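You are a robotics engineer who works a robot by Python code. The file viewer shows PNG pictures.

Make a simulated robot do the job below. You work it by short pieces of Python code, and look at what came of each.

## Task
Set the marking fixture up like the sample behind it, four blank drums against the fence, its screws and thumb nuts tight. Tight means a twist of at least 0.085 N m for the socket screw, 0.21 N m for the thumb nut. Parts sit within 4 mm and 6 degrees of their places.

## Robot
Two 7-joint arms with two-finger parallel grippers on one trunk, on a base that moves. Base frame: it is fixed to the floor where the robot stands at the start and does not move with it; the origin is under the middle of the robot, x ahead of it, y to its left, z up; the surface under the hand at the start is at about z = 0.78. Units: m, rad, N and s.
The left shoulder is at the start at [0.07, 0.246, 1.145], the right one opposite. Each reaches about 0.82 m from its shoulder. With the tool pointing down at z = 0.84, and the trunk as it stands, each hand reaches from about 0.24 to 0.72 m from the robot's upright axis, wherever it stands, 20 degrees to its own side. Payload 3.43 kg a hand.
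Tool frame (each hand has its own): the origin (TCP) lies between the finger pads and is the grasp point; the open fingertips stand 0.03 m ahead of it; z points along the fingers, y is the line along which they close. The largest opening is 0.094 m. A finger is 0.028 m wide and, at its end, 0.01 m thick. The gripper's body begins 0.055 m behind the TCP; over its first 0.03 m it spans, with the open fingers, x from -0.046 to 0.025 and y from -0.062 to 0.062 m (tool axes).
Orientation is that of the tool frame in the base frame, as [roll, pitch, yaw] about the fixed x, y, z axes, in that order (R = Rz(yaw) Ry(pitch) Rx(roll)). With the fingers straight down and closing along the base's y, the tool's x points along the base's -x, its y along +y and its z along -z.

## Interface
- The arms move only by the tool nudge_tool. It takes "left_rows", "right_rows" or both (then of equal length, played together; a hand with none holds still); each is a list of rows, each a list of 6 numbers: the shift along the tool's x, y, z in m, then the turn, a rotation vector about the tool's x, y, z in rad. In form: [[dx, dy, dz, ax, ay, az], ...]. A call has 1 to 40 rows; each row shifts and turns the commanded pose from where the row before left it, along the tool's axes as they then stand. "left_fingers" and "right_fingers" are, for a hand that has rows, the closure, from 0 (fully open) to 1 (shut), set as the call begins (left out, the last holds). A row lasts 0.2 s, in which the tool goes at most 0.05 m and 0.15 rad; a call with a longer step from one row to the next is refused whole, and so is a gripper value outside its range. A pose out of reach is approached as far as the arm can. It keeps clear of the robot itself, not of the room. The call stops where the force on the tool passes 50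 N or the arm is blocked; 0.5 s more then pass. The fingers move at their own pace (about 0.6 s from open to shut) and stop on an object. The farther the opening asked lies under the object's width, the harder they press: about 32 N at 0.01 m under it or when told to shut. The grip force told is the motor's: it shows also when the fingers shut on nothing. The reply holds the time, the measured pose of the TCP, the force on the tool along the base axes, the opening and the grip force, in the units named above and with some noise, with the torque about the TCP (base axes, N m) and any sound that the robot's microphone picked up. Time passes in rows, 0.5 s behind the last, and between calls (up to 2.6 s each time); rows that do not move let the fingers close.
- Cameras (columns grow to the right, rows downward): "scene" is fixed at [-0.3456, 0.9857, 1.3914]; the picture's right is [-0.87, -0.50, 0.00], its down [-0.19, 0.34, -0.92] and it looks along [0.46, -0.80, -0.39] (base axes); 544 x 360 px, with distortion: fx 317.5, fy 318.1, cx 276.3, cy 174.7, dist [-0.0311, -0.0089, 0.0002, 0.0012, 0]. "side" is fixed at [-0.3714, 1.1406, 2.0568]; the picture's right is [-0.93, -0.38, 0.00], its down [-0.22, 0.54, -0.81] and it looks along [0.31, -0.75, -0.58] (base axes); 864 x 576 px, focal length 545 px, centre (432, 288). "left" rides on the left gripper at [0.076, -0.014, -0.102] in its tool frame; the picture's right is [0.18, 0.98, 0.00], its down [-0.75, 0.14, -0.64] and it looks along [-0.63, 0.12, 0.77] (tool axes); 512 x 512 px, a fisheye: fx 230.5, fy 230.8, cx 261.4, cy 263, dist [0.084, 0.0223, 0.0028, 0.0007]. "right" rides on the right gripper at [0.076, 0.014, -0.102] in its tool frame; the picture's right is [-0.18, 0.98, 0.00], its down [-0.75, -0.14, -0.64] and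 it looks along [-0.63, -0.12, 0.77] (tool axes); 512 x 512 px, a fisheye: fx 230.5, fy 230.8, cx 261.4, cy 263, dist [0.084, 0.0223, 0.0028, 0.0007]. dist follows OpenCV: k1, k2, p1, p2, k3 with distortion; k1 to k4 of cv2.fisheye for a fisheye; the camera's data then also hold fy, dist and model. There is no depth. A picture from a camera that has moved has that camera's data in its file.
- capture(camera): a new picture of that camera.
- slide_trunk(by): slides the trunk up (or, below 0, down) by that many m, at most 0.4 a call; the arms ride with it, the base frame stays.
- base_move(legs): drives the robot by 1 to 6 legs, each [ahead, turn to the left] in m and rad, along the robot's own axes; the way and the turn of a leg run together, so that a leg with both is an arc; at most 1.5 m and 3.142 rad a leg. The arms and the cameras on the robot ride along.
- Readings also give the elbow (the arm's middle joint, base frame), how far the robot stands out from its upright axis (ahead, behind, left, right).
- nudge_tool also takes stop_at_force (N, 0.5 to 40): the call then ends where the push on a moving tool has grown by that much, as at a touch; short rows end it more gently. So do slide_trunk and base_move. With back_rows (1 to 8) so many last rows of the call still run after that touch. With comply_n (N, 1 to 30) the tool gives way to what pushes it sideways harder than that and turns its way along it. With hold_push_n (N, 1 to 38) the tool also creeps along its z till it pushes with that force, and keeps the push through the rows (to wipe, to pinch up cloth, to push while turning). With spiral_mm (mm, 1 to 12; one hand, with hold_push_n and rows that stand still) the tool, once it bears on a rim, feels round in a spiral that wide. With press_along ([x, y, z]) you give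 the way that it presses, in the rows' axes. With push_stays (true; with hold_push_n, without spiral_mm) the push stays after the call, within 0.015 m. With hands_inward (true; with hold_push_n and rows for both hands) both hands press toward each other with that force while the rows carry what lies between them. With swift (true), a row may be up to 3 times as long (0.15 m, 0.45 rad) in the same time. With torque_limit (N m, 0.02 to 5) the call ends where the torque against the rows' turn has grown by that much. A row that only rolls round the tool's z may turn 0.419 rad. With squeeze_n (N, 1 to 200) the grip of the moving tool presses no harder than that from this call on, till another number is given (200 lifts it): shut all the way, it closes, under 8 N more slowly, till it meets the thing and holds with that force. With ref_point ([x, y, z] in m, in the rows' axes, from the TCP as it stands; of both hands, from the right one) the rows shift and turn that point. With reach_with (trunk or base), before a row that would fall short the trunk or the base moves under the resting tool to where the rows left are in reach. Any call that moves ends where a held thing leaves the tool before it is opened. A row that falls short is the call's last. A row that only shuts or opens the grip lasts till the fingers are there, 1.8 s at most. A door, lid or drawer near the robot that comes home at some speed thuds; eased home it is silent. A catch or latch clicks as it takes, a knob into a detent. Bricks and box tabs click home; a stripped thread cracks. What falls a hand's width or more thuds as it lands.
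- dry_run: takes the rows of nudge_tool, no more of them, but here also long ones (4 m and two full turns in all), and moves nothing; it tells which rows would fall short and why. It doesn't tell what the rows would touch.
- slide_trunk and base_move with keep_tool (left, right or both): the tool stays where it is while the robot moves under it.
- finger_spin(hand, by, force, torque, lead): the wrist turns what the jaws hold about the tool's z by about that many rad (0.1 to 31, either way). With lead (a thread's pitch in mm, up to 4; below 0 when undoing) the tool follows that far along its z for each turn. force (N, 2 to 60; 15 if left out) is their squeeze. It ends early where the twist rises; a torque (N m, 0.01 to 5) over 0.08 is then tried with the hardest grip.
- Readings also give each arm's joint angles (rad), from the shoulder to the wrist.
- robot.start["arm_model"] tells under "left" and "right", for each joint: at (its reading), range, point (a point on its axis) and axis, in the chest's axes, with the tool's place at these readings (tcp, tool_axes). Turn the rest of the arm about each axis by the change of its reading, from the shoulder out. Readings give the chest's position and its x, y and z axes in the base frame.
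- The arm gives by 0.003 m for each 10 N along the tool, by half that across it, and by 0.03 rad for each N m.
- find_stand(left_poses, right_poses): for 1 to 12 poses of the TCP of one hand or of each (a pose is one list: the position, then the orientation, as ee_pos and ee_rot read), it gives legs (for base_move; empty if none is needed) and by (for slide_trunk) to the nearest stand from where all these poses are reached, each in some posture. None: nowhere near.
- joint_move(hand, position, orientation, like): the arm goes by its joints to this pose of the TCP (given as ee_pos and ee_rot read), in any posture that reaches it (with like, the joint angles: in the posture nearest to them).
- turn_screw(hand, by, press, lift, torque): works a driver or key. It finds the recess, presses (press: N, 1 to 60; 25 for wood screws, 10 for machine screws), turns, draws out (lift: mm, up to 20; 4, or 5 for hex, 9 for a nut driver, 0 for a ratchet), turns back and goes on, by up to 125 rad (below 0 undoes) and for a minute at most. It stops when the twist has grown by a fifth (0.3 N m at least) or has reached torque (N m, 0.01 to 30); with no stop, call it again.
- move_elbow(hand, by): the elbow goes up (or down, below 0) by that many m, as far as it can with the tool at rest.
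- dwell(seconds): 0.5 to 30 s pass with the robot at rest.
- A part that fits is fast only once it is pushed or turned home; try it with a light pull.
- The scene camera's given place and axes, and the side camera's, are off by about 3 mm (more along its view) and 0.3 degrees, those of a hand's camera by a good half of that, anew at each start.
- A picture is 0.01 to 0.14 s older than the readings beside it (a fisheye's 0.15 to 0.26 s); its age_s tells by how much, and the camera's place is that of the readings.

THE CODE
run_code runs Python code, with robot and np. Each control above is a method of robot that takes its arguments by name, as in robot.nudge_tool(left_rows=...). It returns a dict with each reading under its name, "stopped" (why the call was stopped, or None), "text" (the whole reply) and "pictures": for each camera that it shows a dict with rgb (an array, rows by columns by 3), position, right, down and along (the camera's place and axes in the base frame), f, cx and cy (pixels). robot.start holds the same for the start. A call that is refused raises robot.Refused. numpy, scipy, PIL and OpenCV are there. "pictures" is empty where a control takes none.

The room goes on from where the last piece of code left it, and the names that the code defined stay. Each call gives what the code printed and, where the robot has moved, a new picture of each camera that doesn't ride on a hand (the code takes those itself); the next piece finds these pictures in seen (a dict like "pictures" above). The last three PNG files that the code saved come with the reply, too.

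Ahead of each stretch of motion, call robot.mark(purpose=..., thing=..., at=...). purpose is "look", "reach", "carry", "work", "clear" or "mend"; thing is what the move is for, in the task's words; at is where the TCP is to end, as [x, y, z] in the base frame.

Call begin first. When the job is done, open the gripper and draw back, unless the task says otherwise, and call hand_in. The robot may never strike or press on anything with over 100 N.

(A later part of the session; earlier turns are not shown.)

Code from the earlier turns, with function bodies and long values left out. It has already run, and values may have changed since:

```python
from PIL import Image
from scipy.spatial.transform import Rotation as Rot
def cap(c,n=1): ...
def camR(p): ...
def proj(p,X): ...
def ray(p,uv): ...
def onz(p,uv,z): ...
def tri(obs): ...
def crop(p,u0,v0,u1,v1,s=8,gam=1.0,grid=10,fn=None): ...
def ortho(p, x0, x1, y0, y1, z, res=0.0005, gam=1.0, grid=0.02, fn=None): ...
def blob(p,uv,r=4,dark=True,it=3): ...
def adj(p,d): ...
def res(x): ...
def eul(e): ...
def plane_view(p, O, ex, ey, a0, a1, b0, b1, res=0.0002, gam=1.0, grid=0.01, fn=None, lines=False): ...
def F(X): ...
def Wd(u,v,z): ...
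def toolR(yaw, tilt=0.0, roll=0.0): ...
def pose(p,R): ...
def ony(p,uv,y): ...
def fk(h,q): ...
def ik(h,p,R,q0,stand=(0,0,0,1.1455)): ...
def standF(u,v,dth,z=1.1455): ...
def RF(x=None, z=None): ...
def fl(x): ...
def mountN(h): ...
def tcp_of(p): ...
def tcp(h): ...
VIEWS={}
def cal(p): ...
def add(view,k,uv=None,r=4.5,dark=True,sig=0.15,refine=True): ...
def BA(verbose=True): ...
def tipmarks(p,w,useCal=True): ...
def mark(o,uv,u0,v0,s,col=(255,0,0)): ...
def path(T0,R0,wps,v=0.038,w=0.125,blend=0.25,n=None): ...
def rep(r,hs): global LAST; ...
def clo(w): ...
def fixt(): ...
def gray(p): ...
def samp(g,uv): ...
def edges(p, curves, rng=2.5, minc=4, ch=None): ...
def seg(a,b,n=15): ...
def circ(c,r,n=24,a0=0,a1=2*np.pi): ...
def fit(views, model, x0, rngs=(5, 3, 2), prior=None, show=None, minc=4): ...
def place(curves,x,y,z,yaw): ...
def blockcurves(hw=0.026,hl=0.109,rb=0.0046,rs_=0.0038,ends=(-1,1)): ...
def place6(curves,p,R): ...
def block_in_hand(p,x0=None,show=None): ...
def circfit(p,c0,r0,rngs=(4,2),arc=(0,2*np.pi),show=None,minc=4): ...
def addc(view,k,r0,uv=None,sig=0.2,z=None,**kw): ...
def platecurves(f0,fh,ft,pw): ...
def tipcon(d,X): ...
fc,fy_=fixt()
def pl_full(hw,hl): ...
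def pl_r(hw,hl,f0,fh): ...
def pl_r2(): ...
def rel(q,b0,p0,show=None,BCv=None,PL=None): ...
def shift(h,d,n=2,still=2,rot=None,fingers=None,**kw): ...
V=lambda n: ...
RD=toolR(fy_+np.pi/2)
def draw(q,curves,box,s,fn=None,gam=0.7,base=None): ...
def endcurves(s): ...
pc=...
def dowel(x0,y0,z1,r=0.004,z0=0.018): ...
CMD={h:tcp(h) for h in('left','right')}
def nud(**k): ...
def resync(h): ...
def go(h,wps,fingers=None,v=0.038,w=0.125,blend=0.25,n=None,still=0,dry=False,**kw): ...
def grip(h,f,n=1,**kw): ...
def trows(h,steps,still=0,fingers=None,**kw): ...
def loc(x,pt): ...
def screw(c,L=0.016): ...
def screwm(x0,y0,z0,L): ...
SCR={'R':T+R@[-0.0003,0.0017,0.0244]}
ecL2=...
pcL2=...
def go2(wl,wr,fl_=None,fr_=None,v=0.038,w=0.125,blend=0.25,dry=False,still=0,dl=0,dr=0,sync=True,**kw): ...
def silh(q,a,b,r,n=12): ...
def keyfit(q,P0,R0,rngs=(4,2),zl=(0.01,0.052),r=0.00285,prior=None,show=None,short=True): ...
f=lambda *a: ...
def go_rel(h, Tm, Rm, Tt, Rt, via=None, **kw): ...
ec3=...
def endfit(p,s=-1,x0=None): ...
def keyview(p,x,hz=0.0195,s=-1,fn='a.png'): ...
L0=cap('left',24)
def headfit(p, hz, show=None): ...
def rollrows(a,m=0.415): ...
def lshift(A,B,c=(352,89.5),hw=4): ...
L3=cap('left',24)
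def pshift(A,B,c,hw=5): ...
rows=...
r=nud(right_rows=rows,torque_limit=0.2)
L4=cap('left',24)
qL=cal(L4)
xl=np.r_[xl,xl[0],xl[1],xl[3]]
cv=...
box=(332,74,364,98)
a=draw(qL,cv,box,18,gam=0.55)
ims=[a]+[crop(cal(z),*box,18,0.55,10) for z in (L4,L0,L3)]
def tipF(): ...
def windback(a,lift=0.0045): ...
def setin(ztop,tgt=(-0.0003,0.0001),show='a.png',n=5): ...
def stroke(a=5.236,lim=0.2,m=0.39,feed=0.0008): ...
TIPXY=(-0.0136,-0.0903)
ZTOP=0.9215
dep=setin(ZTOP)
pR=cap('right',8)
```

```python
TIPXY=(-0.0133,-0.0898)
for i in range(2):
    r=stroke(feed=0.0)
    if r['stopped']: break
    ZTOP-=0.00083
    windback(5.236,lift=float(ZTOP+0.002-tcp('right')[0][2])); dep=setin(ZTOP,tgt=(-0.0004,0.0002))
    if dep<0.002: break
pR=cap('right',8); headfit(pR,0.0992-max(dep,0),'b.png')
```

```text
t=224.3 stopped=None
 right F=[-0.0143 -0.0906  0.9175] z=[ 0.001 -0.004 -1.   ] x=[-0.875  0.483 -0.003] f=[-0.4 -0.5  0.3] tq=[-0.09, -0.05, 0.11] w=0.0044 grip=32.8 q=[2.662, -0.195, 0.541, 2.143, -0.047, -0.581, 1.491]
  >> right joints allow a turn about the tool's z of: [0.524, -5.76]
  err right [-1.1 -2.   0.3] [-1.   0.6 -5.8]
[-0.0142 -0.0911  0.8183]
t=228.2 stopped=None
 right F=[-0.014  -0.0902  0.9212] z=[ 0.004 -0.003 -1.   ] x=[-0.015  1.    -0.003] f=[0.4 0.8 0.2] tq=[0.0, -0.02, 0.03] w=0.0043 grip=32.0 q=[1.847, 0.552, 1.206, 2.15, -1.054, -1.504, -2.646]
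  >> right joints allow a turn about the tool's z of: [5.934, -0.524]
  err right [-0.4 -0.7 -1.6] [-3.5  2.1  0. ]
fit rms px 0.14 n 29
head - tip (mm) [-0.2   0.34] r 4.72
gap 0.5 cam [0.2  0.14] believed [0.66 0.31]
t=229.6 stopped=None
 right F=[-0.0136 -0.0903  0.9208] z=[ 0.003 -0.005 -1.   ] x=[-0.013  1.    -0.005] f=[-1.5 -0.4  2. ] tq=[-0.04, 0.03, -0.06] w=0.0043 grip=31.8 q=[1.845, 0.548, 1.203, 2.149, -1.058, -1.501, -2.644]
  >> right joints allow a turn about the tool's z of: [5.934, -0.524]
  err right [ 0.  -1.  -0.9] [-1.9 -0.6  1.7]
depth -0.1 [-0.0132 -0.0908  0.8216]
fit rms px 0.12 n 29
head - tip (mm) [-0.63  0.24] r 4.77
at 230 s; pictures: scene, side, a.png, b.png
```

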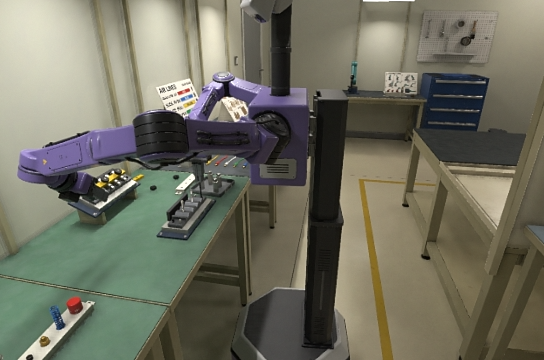

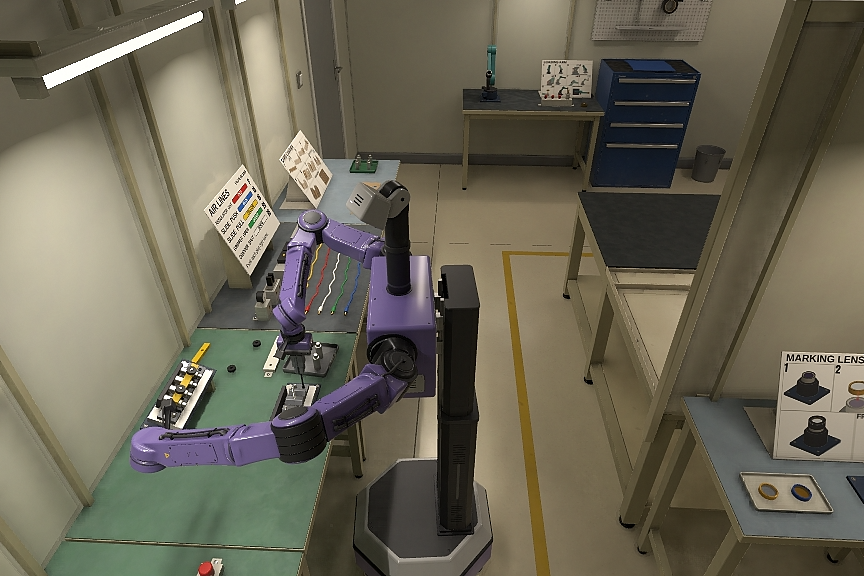

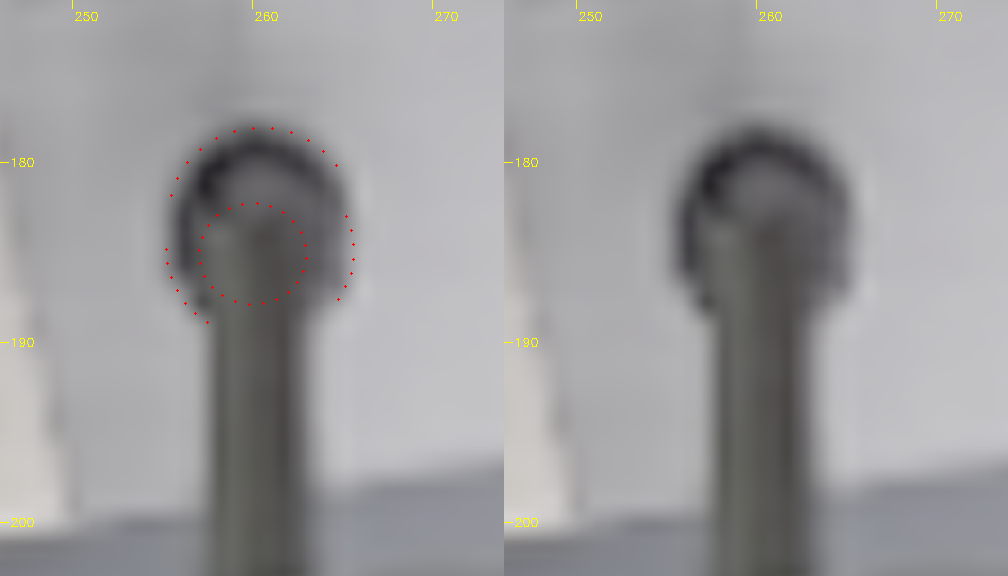

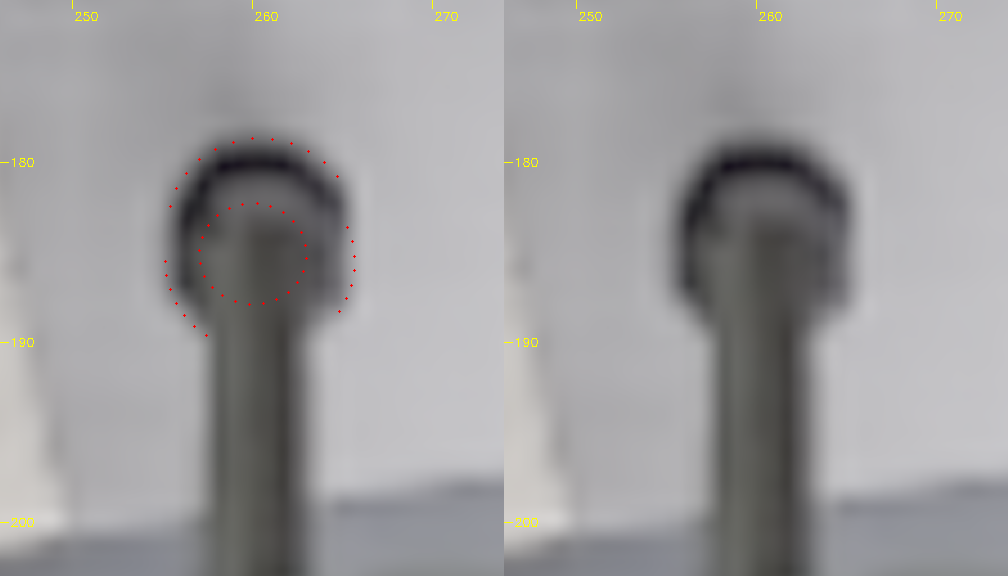

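```python
rows=[[0,0,0,0,0,-0.035]]*4+[[0.]*6]*3
r=nud(right_rows=rows,hold_push_n=4); print(tipF().round(4))
pR=cap('right',8); headfit(pR,0.0992-max(0.9208-tcp('right')[0][2],0),'b.png')
```

```text
t=231.2 stopped=None
 right F=[-0.0127 -0.0903  0.9168] z=[ 0.005 -0.007 -1.   ] x=[-0.16   0.987 -0.008] f=[ 0.2 -0.2  4.6] tq=[-0.06, 0.02, 0.04] w=0.0043 grip=31.5 q=[1.826, 0.548, 1.211, 2.143, -1.066, -1.515, -2.784]
  >> right joints allow a turn about the tool's z of: [6.109, -0.349]
  err right [ 0.9 -0.  -3.9] [-2.5 -2.5 -6.9]
[-0.0122 -0.091   0.8176]
fit rms px 0.13 n 29
head - tip (mm) [-0.14  0.08] r 4.71
at 231 s; pictures: scene, side, b.png
```

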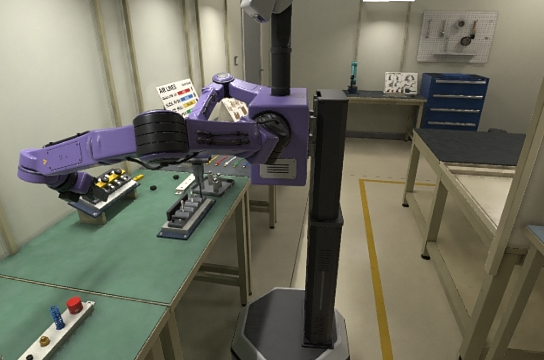

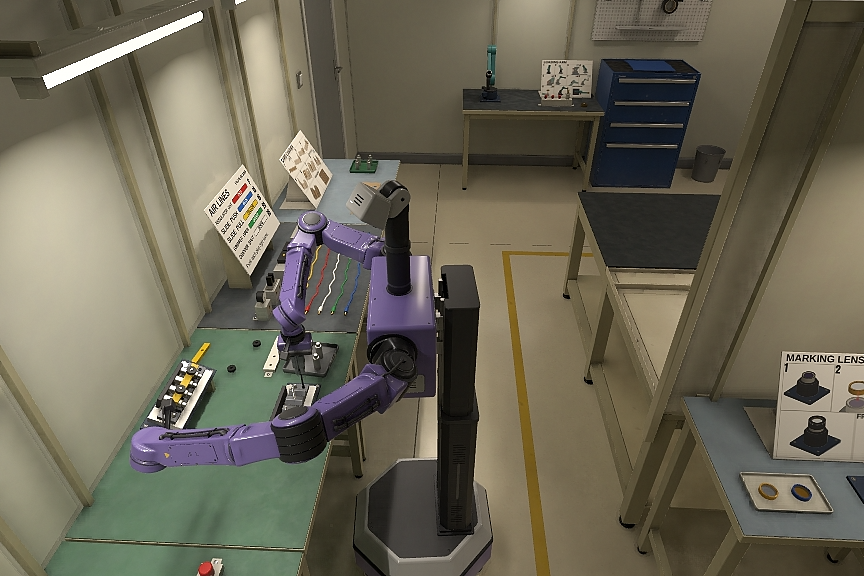

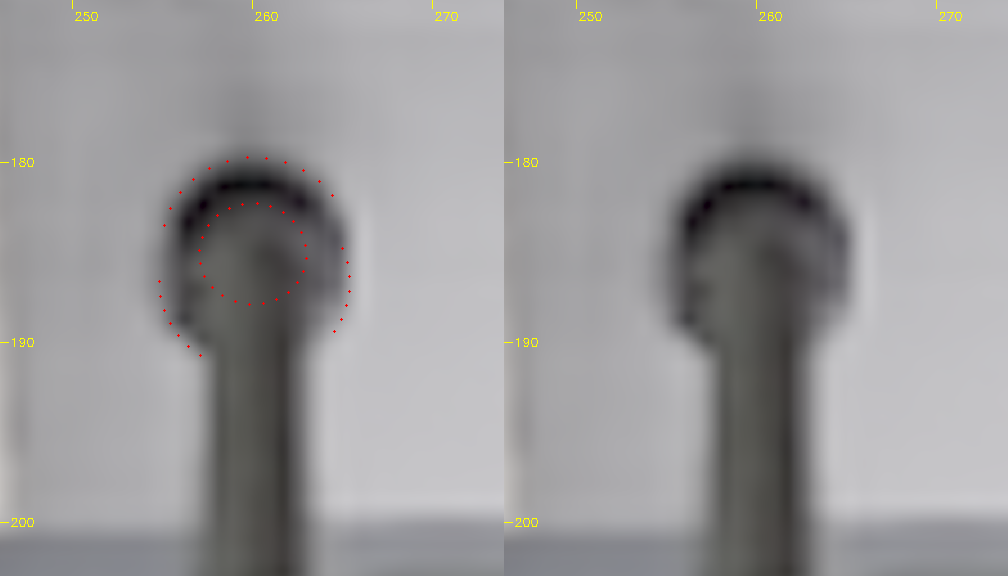

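```python
rows=[[0,0,0,0,0,0.07]]*12+[[0.]*6]*2
r=nud(right_rows=rows,torque_limit=0.2); print(tipF().round(4)); print(r['text'])
```

```text
t=232.6 stopped=stopped in row 5 (right hand): the torque grew by the amount asked; the commanded pose is now the measured one
 right F=[-0.0129 -0.0905  0.9178] z=[-0.001 -0.004 -1.   ] x=[ 0.024  1.    -0.004] f=[-1.  -0.1  0.5] tq=[-0.03, 0.06, 0.01] w=0.0044 grip=31.9 q=[1.866, 0.538, 1.176, 2.143, -1.056, -1.471, -2.621]
  >> right joints allow a turn about the tool's z of: [5.76, -0.524]
  >> stopped in row 5 (right hand): the torque grew by the amount asked; the commanded pose is now the measured one
  err right [-0.2 -0.2  1. ] [ 3.700e+00 -1.000e-01 -6.601e+02]
[-0.013  -0.0909  0.8186]
time: 232.6
left_ee_pos: [0.4826, 0.561, 0.9981]
left_ee_rot: [3.138, -0.783, -1.231]
left_ft_force: [0.2, 0.7, -0.8]
left_torque: [-0.04, 0.04, -0.01]
left_width: 0.0304
left_finger_force: 0.1
left_joint angles: [2.08, 0.946, 0.761, 1.358, 0.068, -1.508, 1.894]
left_elbow: [0.1283, 0.5966, 1.2224]
right_ee_pos: [0.4597, 0.1712, 0.9167]
right_ee_rot: [-3.14, 0.004, 1.881]
right_ft_force: [-0.9, -0.4, 0.5]
right_torque: [-0.03, 0.06, 0.01]
right_width: 0.0044
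right_finger_force: 31.9
right_joint angles: [1.866, 0.538, 1.176, 2.143, -1.056, -1.471, -2.621]
right_elbow: [0.5579, -0.1325, 1.2159]
right joints allow a turn about the tool's z of: [5.76, -0.524]
trunk travel left (down, up): [-0.729, 0.111]
robot x, y, heading: [0.1023, 0.0671, 0.433]
stands out: [0.619, 0.272, 0.544, 0.442]
chest position: [0.1055, 0.0699, 1.1498]
chest axes: [[0.9071, 0.421, -0.0002], [-0.421, 0.9071, 0.0], [0.0002, 0.0001, 1.0]]
stopped in row 5 (right hand): the torque grew by the amount asked; the commanded pose is now the measured one
at 233 s; pictures: scene, side
```

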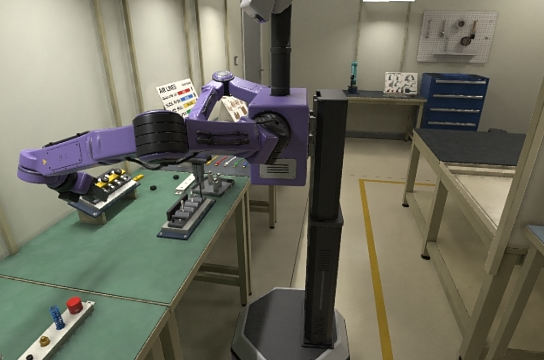

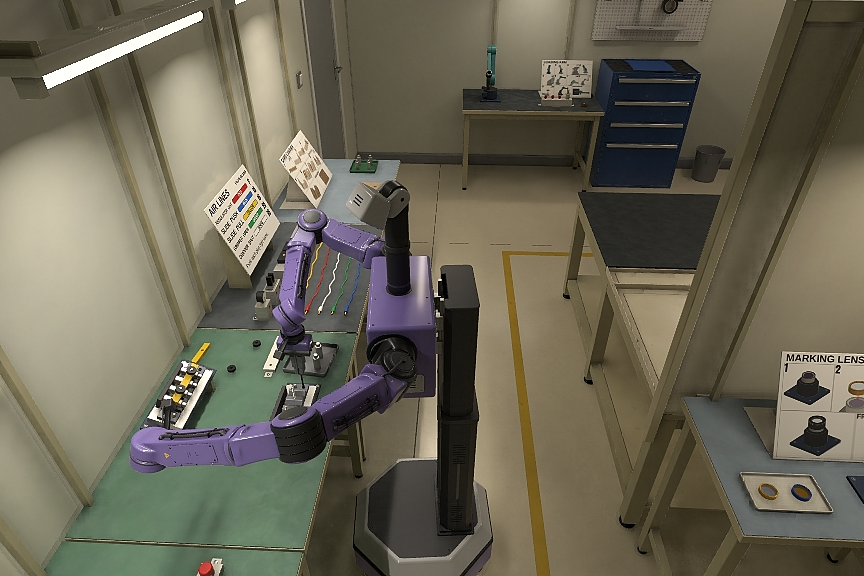

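```python
pE=cap('right',16); qE=cal(pE); TE,RE=tcp_of(pE); L5=cap('left',24)
crop(qE,200,130,330,250,8,0.6,10,'a.png')
box=(332,74,364,98)
Image.fromarray(np.hstack([crop(cal(z),*box,18,0.55,10) for z in (L3,L5)])).save('b.png')
print([ (X[0].round(4),X[-1].round(4)) for X,_ in pc+ec3])
print([ (X[0].round(4),X[-1].round(4)) for X,_ in pcL2+ecL2])
print(VIEWS.keys() if isinstance(VIEWS,dict) else len(VIEWS))
```

```text
[(array([-0.0403, -0.114 ,  0.    ]), array([ 0.0403, -0.114 ,  0.    ])), (array([-0.048 , -0.1065,  0.    ]), array([-0.048 , -0.0275,  0.    ])), (array([ 0.048 , -0.1113,  0.    ]), array([ 0.048 , -0.0827,  0.    ])), (array([-0.0218, -0.109 ,  0.    ]), array([ 0.0218, -0.109 ,  0.    ])), (array([-0.026 , -0.1067,  0.01  ]), array([-0.026 , -0.0823,  0.01  ])), (array([ 0.026 , -0.1067,  0.01  ]), array([ 0.026 , -0.0823,  0.01  ]))]
[(array([-0.048 ,  0.0091,  0.    ]), array([-0.048 ,  0.1049,  0.    ])), (array([-0.047,  0.114,  0.   ]), array([-0.036,  0.114,  0.   ])), (array([0.0388, 0.114 , 0.    ]), array([0.0472, 0.114 , 0.    ])), (array([0.048 , 0.0993, 0.    ]), array([0.048 , 0.1127, 0.    ])), (array([0.0089, 0.0917, 0.01  ]), array([0.0169, 0.0947, 0.01  ])), (array([0.026 , 0.0856, 0.01  ]), array([0.026 , 0.0924, 0.01  ])), (array([-0.026 ,  0.0313,  0.022 ]), array([-0.026 ,  0.0447,  0.022 ])), (array([-0.026 ,  0.0686,  0.022 ]), array([-0.026 ,  0.0754,  0.022 ])), (array([-0.026 ,  0.0869,  0.01  ]), array([-0.026 ,  0.1071,  0.01  ])), (array([-0.0246,  0.068 ,  0.022 ]), array([-0.0094,  0.068 ,  0.022 ])), (array([0.0094, 0.03  , 0.022 ]), array([0.0246, 0.03  , 0.022 ])), (array([0.0094, 0.046 , 0.022 ]), array([0.0246, 0.046 , 0.022 ])), (array([-0.0252,  0.03  ,  0.022 ]), array([-0.0168,  0.03  ,  0.022 ]))]
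dict_keys(['0left', '0right', '0side', '0scene', '1left', '1right', '2left', '3left', '4left', '5left', '5right', '6left', '6right', '7left', '8left', '8right', '9left', '10left', '11left', '12left', '13left', '14left', '14right', '15right', '16right', '17right', '18right', '19right', '20right', '21right', '22right', '23left', '23right', '24left', '24right', '25left', '25right', '26left', '26right', '27right', '27left', '28left', '28right', '29left', '29right', '30left', '30right', '31left', '31right', '32left', '32right', '33left', '33right', '34right', '34left'])
at 233 s; pictures: a.png, b.png
```

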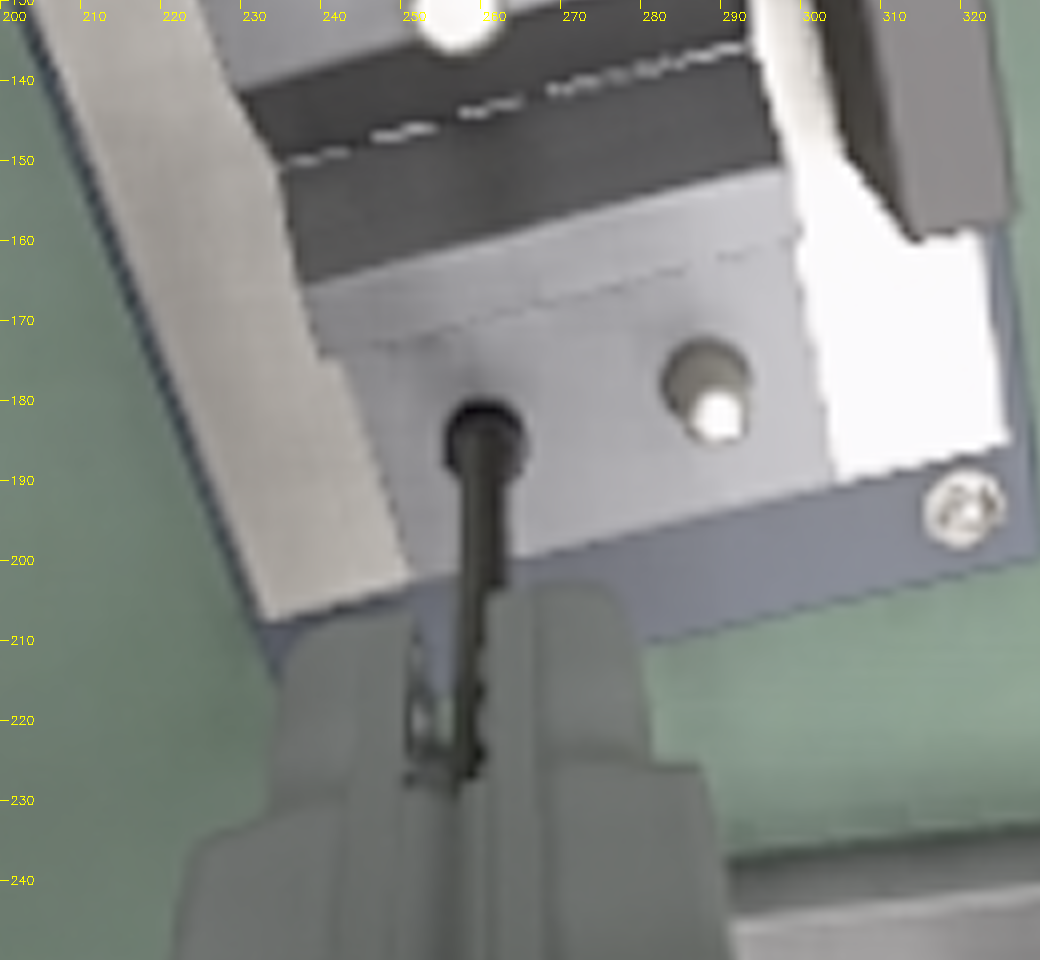

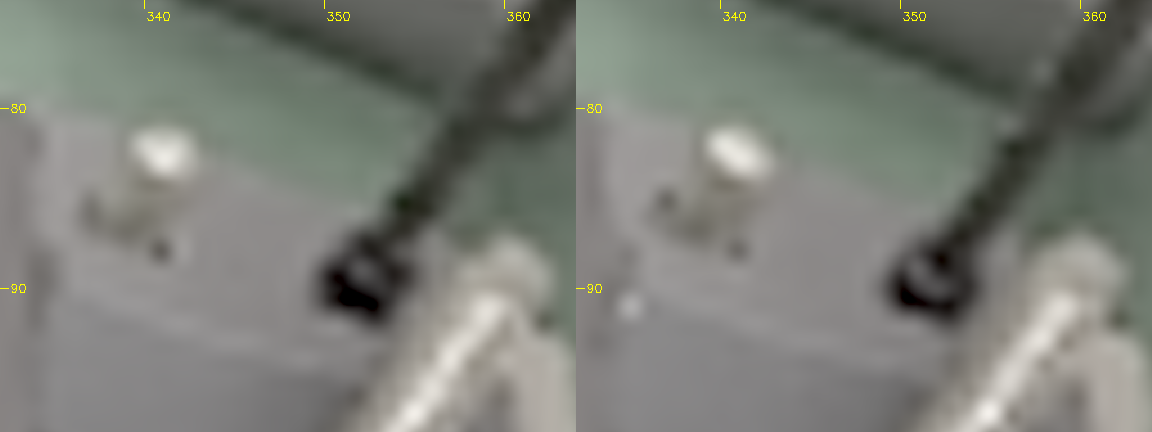

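```python
cE=[seg((-0.026,-0.108,0.01),(-0.026,-0.084,0.01),12),seg((0.026,-0.108,0.01),(0.026,-0.084,0.01),12),seg((-0.008,-0.109,0.01),(0.025,-0.109,0.01),14),seg((-0.025,-0.109,0.01),(-0.021,-0.109,0.01),3),seg((-0.025,-0.068,0.022),(0.025,-0.068,0.022),20),seg((-0.025,-0.046,0.022),(-0.012,-0.046,0.022),6),seg((-0.026,-0.075,0.022),(-0.026,-0.069,0.022),4),seg((0.026,-0.075,0.022),(0.026,-0.069,0.022),4)]
xE=fit([qE],lambda x:place(cE,*x[:4]),[*Wd(-0.0013,0.0012,0.804),fy_],rngs=(4,3,2,1.5),show='a.png'); print(F(xE[:3]),np.degrees(xE[3]))
PE=lambda cs:place(cs,*xE)
d=fit([qE],lambda x:PE([circ((x[0],x[1],0.01),x[2],14,0.2,np.pi-0.2)]),[0.013,-0.093,0.005],rngs=(2,1.5),prior=[.01,.01,.0002]); print('dowel foot',d.round(4))
def hm(x): return PE([circ((x[0],x[1],x[3]-0.0057),x[2],12,0.2,np.pi-0.2),circ((x[0],x[1],x[3]-0.0003),x[2],6,-0.95,0),circ((x[0],x[1],x[3]-0.0003),x[2],6,np.pi,np.pi+0.95)])
for hz in (0.016,0.018):
    h_=fit([qE],lambda x:hm([*x,hz]),[-0.013,-0.093,0.0048],rngs=(2,1.5),prior=[.01,.01,.0002]); print(hz,'head',h_.round(4))
Image.fromarray(draw(qE,hm([-0.013,-0.093,0.0048,0.016])+PE([circ((0.013,-0.093,0.01),0.005,14,0.2,np.pi-0.2),circ((0.013,-0.093,0.024),0.0035,14)]),(250,167,300,197),20,gam=0.5)).save('b.png')
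print('head top in tool for 16 mm',RE.T@(PE([circ((-0.013,-0.093,0.016),0.0)])[0][0][0]-TE))
```

```text
fit rms px 0.2 n 75
[-0.00421812  0.00247745  0.80541412] 22.396667741829003
fit rms px 0.11 n 17
dowel foot [ 0.0132 -0.0929  0.0051]
fit rms px 0.13 n 27
0.016 head [-0.0127 -0.0932  0.0048]
fit rms px 0.11 n 27
0.018 head [-0.0124 -0.0924  0.0047]
head top in tool for 16 mm [-0.00021827  0.00101189  0.09641476]
at 233 s; pictures: a.png, b.png
```

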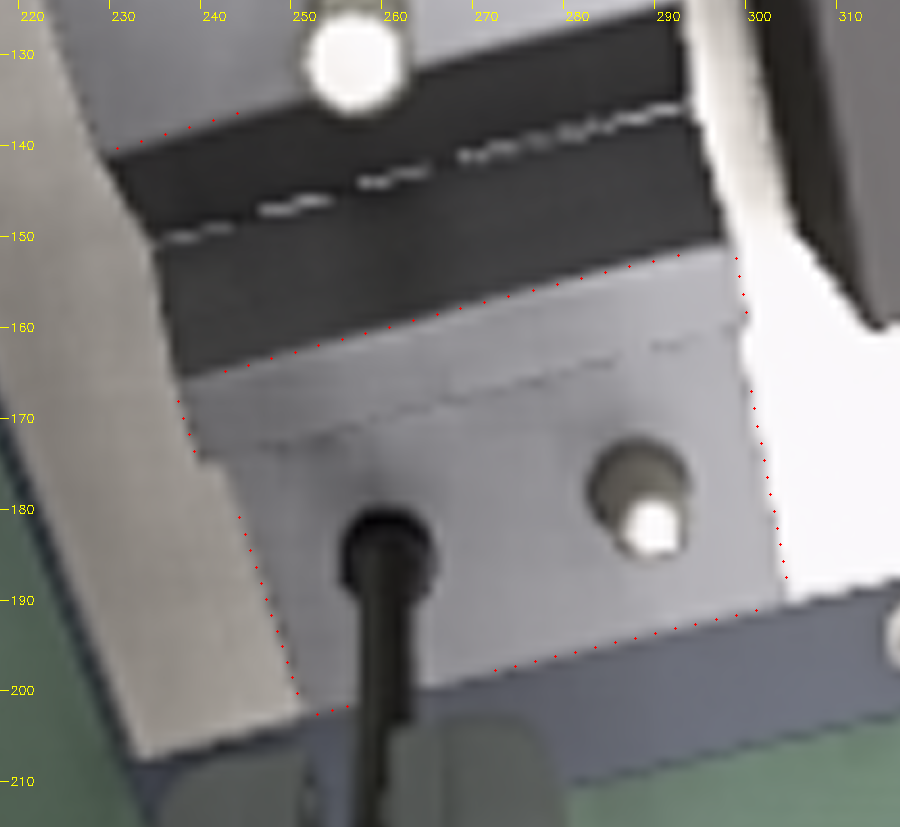

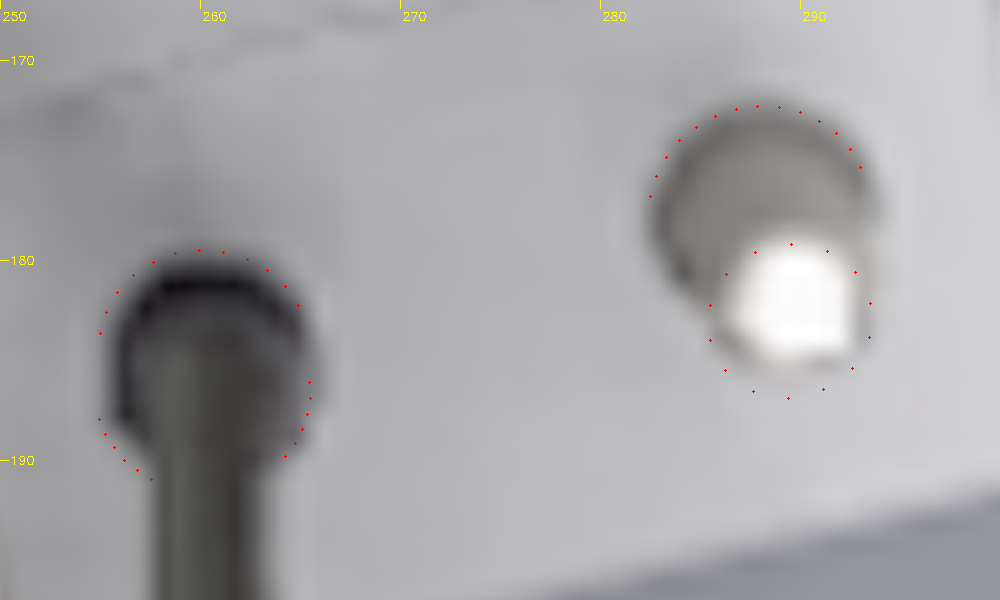

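```python
print(F(SCR['L']))
Rz=lambda a:Rot.from_rotvec([0,0,a]).as_matrix()
T0,R0=CMD['right']
tl=Wd(0.0112,0.0957,0.8245+0.0992+0.005)
for a0 in (-3.5,-3.3,-3.14):
    R1=RD@Rz(a0)
    rows=path(T0,R0,[(T0+[0,0,0.03],R0),(Wd(-0.013,-0.05,0.99),R1),(Wd(0.008,0.06,0.99),R1),(tl+[0,0,0.02],R1),(tl,R1)])
    for s in (4.189,4.7,5.236):
        print(a0,s,len(rows),robot.dry_run(right_rows=rows+rollrows(s))['text'][:300])
```

```text
[0.01036705 0.09574341 0.82454403]
-3.5 4.189 12 every row is in reach
-3.5 4.7 12 every row is in reach
-3.5 5.236 12 every row is in reach
-3.3 4.189 10 every row is in reach
-3.3 4.7 10 every row is in reach
-3.3 5.236 10 every row is in reach
-3.14 4.189 10 every row is in reach
-3.14 4.7 10 every row is in reach
-3.14 5.236 10 every row is in reach
at 233 s; pictures: scene, side
```

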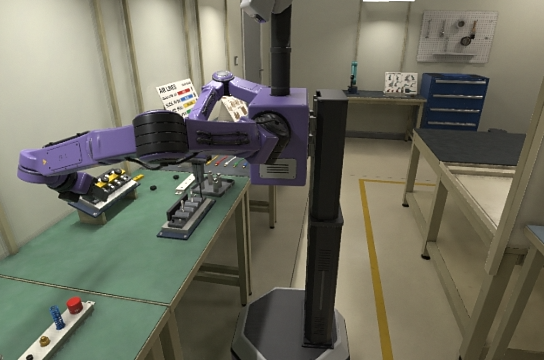

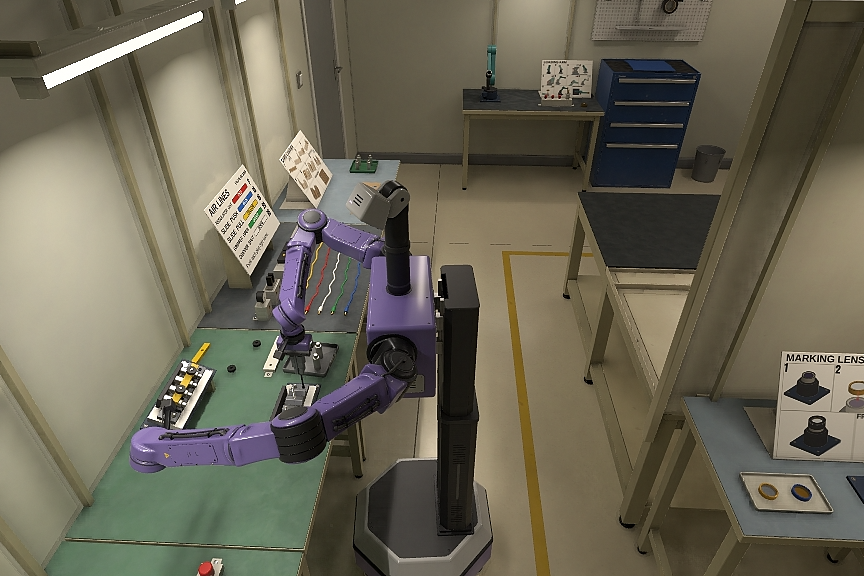

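```python
R1=RD@Rz(-3.25)
tl=Wd(0.0116,0.0955,0.8245+0.0992+0.005)
robot.mark(purpose='carry',thing='hex key to the left socket screw',at=[float(a) for a in tl])
rows=[[0,0,-0.003,0,0,0],[0,0,-0.007,0,0,0]]
T1=T0+R0@np.array([0,0,-0.01])
rows+=path(T1,R0,[(T1+[0,0,0.055],R0),(Wd(-0.008,-0.03,0.995),R1),(Wd(0.008,0.06,0.995),R1),(tl+[0,0,0.04],R1),(tl,R1)],v=0.032)+[[0.]*6]*3
r=nud(right_rows=rows)
pR=cap('right',8); print(tipF().round(4)); T,R=tcp_of(pR); crop(cal(pR),200,130,330,250,7,0.6,10,'b.png'); headfit(pR,T[2]-0.8245,'a.png')
```

```text
t=236.1 stopped=None
 right F=[0.0128 0.0961 0.9299] z=[ 0.003 -0.001 -1.   ] x=[-0.106  0.994 -0.002] f=[ 0.4  0.5 -0.5] tq=[0.03, 0.0, -0.03] w=0.0043 grip=31.5 q=[1.787, -0.082, 1.285, 1.47, -0.866, -1.546, -2.777]
  >> right joints allow a turn about the tool's z of: [2.618, -0.349]
  err right [1.2 0.6 1.2] [-2.6 -1.7  3.5]
[0.0131 0.096  0.8307]
fit rms px 0.28 n 29
head - tip (mm) [-1.14 -0.48] r 5.05
at 236 s; pictures: scene, side, b.png, a.png
```

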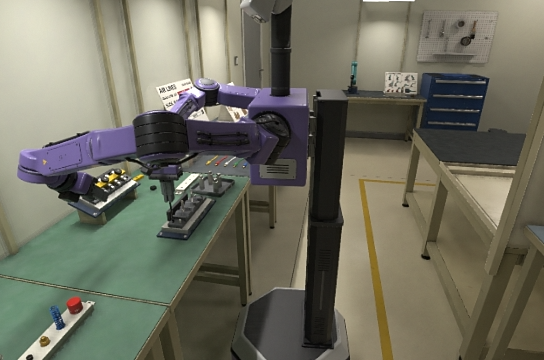

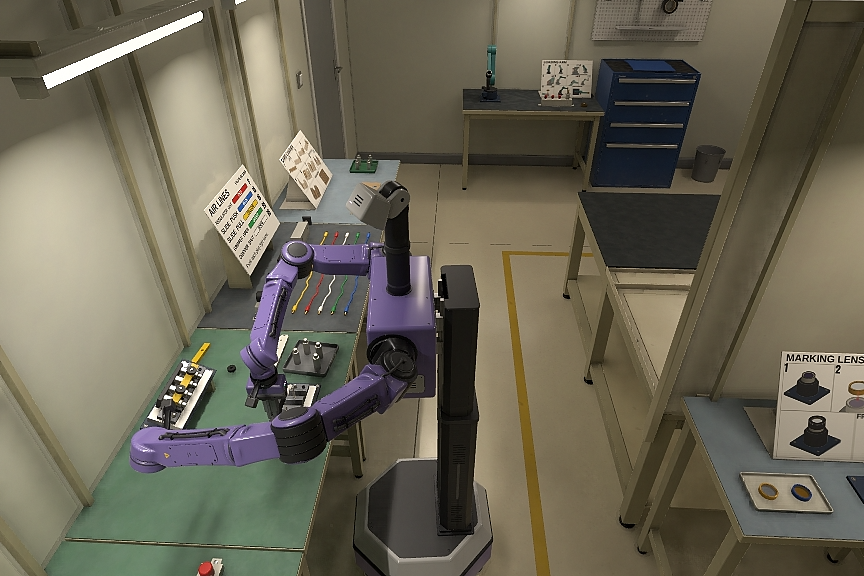

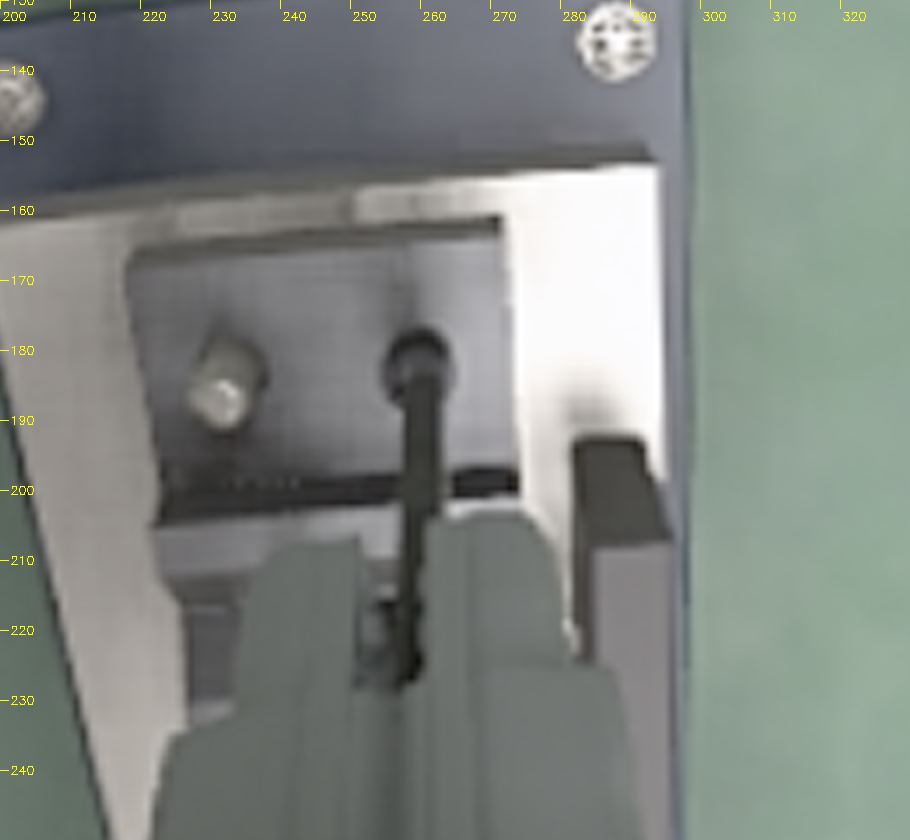

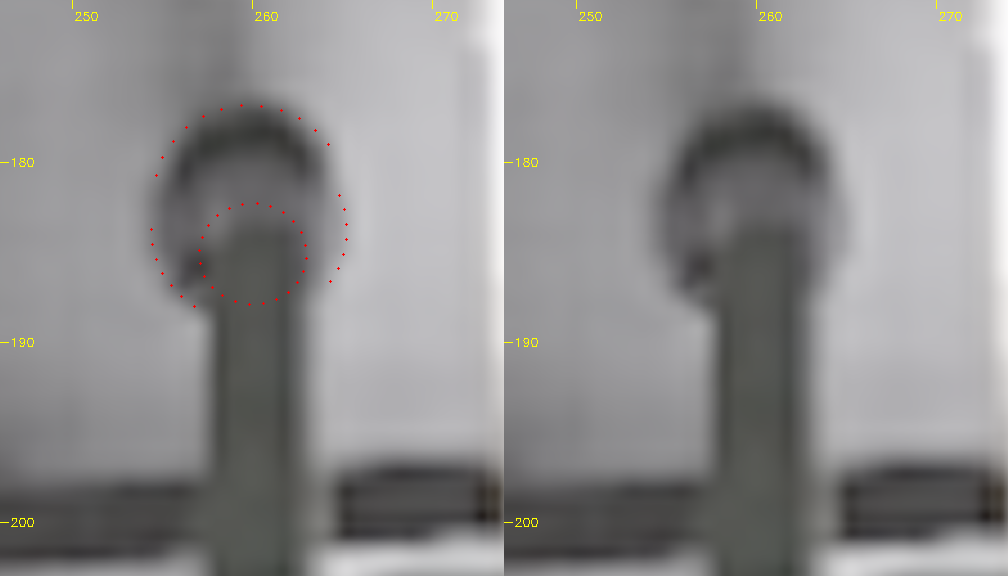

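```python
robot.mark(purpose='work',thing='socket screw',at=[float(a) for a in Wd(0.012,0.0955,0.920)])
CMD['right']=(tcp('right')[0],CMD['right'][1])
r=trows('right',[((-0.0005,-0.0005,0.003),1),((0,0,0.0075),5)],still=3,stop_at_force=2.5)
pR=cap('right',8); print(tipF().round(4)); headfit(pR,0.0992,'a.png')
```

```text
t=237.5 stopped=stopped in row 4 (right hand): the force on the tool changed by as much as was asked; the commanded pose now lies on the row's line, as far along as the tool got
 right F=[0.012  0.096  0.9248] z=[ 0.004 -0.003 -1.   ] x=[-0.107  0.994 -0.003] f=[0.4 0.4 1.3] tq=[0.0, 0.0, -0.02] w=0.0043 grip=31.8 q=[1.782, -0.086, 1.278, 1.471, -0.874, -1.536, -2.779]
  >> right joints allow a turn about the tool's z of: [2.618, -0.349]
  >> stopped in row 4 (right hand): the force on the tool changed by as much as was asked; the commanded pose now lies on the row's line, as far along as the tool got
  err right [-0.3  0.4  5.4] [-2.8 -2.7  1.6]
[0.0124 0.0957 0.8256]
fit rms px 0.31 n 29
head - tip (mm) [-0.18  0.46] r 4.88
at 237 s; pictures: scene, side, a.png
```

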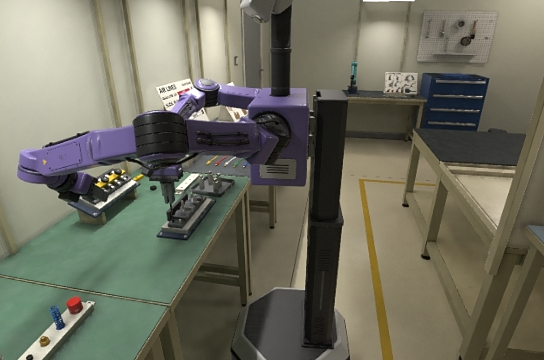

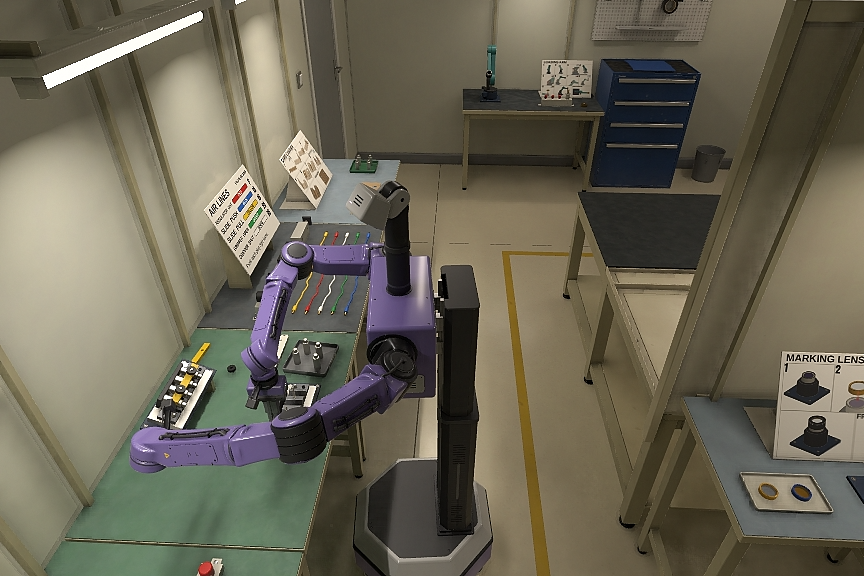

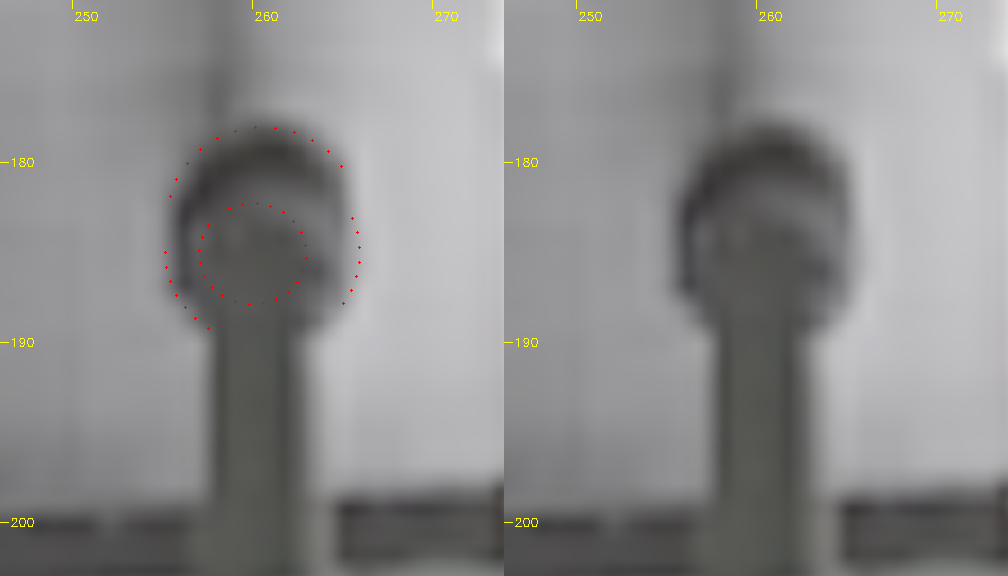

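```python
rows=[[0.0002,0.0002,0,0,0,0.03]]+[[0,0,0,0,0,0.06]]*17+[[0.]*6]*2
r=nud(right_rows=rows,hold_push_n=4); print(tipF().round(4))
pR=cap('right',8); headfit(pR,0.0992-max(0.9248-tcp('right')[0][2],0),'a.png')
```

```text
t=241.6 stopped=None
 right F=[0.0122 0.0957 0.9241] z=[-0.001 -0.001 -1.   ] x=[ 0.809  0.587 -0.001] f=[-0.7  0.1  4.5] tq=[-0.08, 0.03, 0.02] w=0.0043 grip=31.8 q=[1.977, -0.166, 1.093, 1.468, -0.691, -1.319, -1.887]
  >> right joints allow a turn about the tool's z of: [1.396, -1.396]
  err right [-0.  -0.6 -0.7] [ 1.  -1.5  1.5]
[0.0121 0.0956 0.8249]
fit rms px 0.17 n 29
head - tip (mm) [0.06 0.6 ] r 4.98
at 242 s; pictures: scene, side, a.png
```

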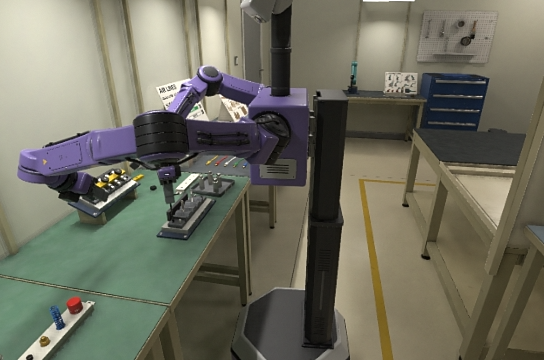

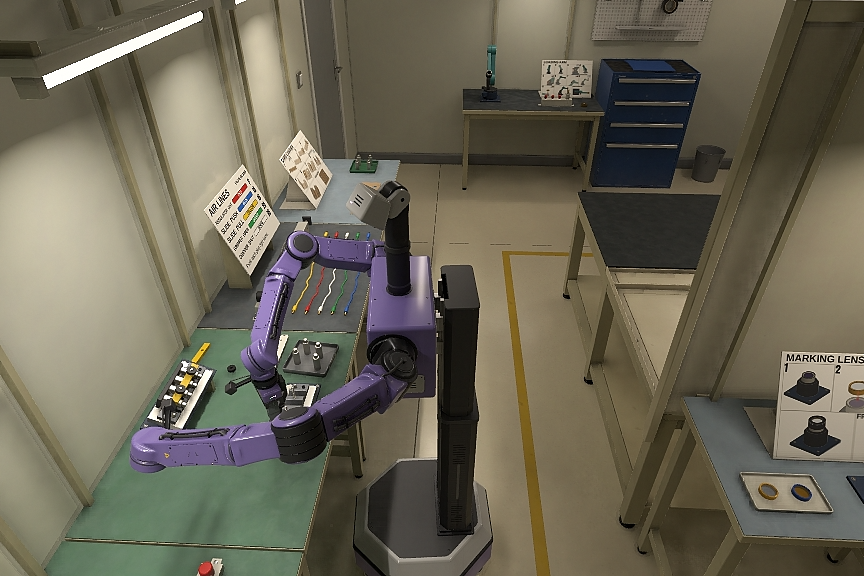

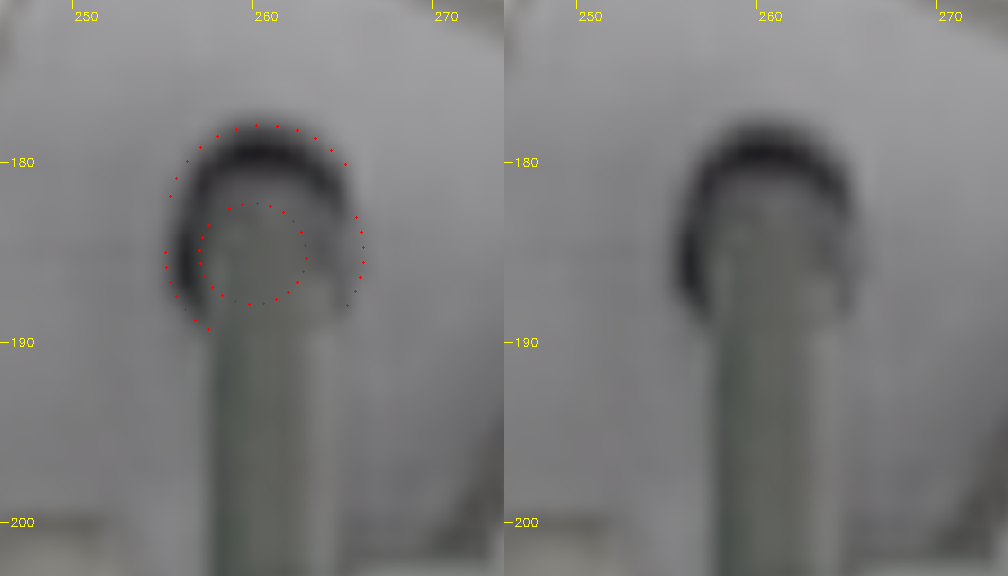

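```python
LL0=cap('left',24); HL=Wd(0.0115,0.0957,0.8245); c=proj(cal(LL0),HL[None])[0]; print(c)
boxL=(int(c[0])-22,int(c[1])-22,int(c[0])+22,int(c[1])+18)
crop(cal(LL0),*boxL,20,0.55,10,'a.png'); Image.fromarray(np.clip(LL0['rgb'],0,255).astype(np.uint8)).save('b.png')
for a in (2.1,3.14,4.19,4.6): print(a,robot.dry_run(right_rows=rollrows(a))['text'][:400])
print([ (j['range']) for j in robot.start['arm_model']['right']['joints']] if 'joints' in robot.start['arm_model']['right'] else robot.start['arm_model']['right'])
```

```text
[340.13597887 169.64185882]
2.1 every row is in reach
3.14 every row is in reach
4.19 every row is in reach
4.6 every row is in reach
{'at': [2.68554, -0.11781, 0.58451, 1.40482, 0.28972, -1.54078, 1.0739], 'range': [[-1.15192, 2.96706], [-0.40143, 2.56563], [-2.56563, 2.56563], [0.03491, 2.51327], [-2.86234, 2.86234], [-2.86234, 2.86234], [-3.00197, 3.00197]], 'point': [[0.0699, -0.1772, 0.0001], [0.0699, -0.2464, 0.0], [0.1078, -0.2362, 0.0775], [0.2178, -0.1962, 0.2456], [0.3109, -0.1355, 0.2446], [0.4888, -0.0081, 0.1827], [0.4889, -0.0081, 0.1277]], 'axis': [[0.0, -1.0, -0.0001], [0.8978, 0.0001, -0.4404], [0.4373, 0.1174, 0.8916], [-0.5386, 0.8282, 0.1551], [0.7825, 0.5599, -0.2723], [0.7611, -0.4134, -0.4998], [0.0005, 0.0001, -1.0]], 'slides': [False, False, False, False, False, False, False], 'tcp': [0.4889, -0.0081, -0.0073], 'tool_axes': [[-1.0, 0.0009, -0.0005], [0.0009, 1.0, 0.0001], [0.0005, 0.0001, -1.0]]}
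at 242 s; pictures: scene, side, a.png, b.png
```

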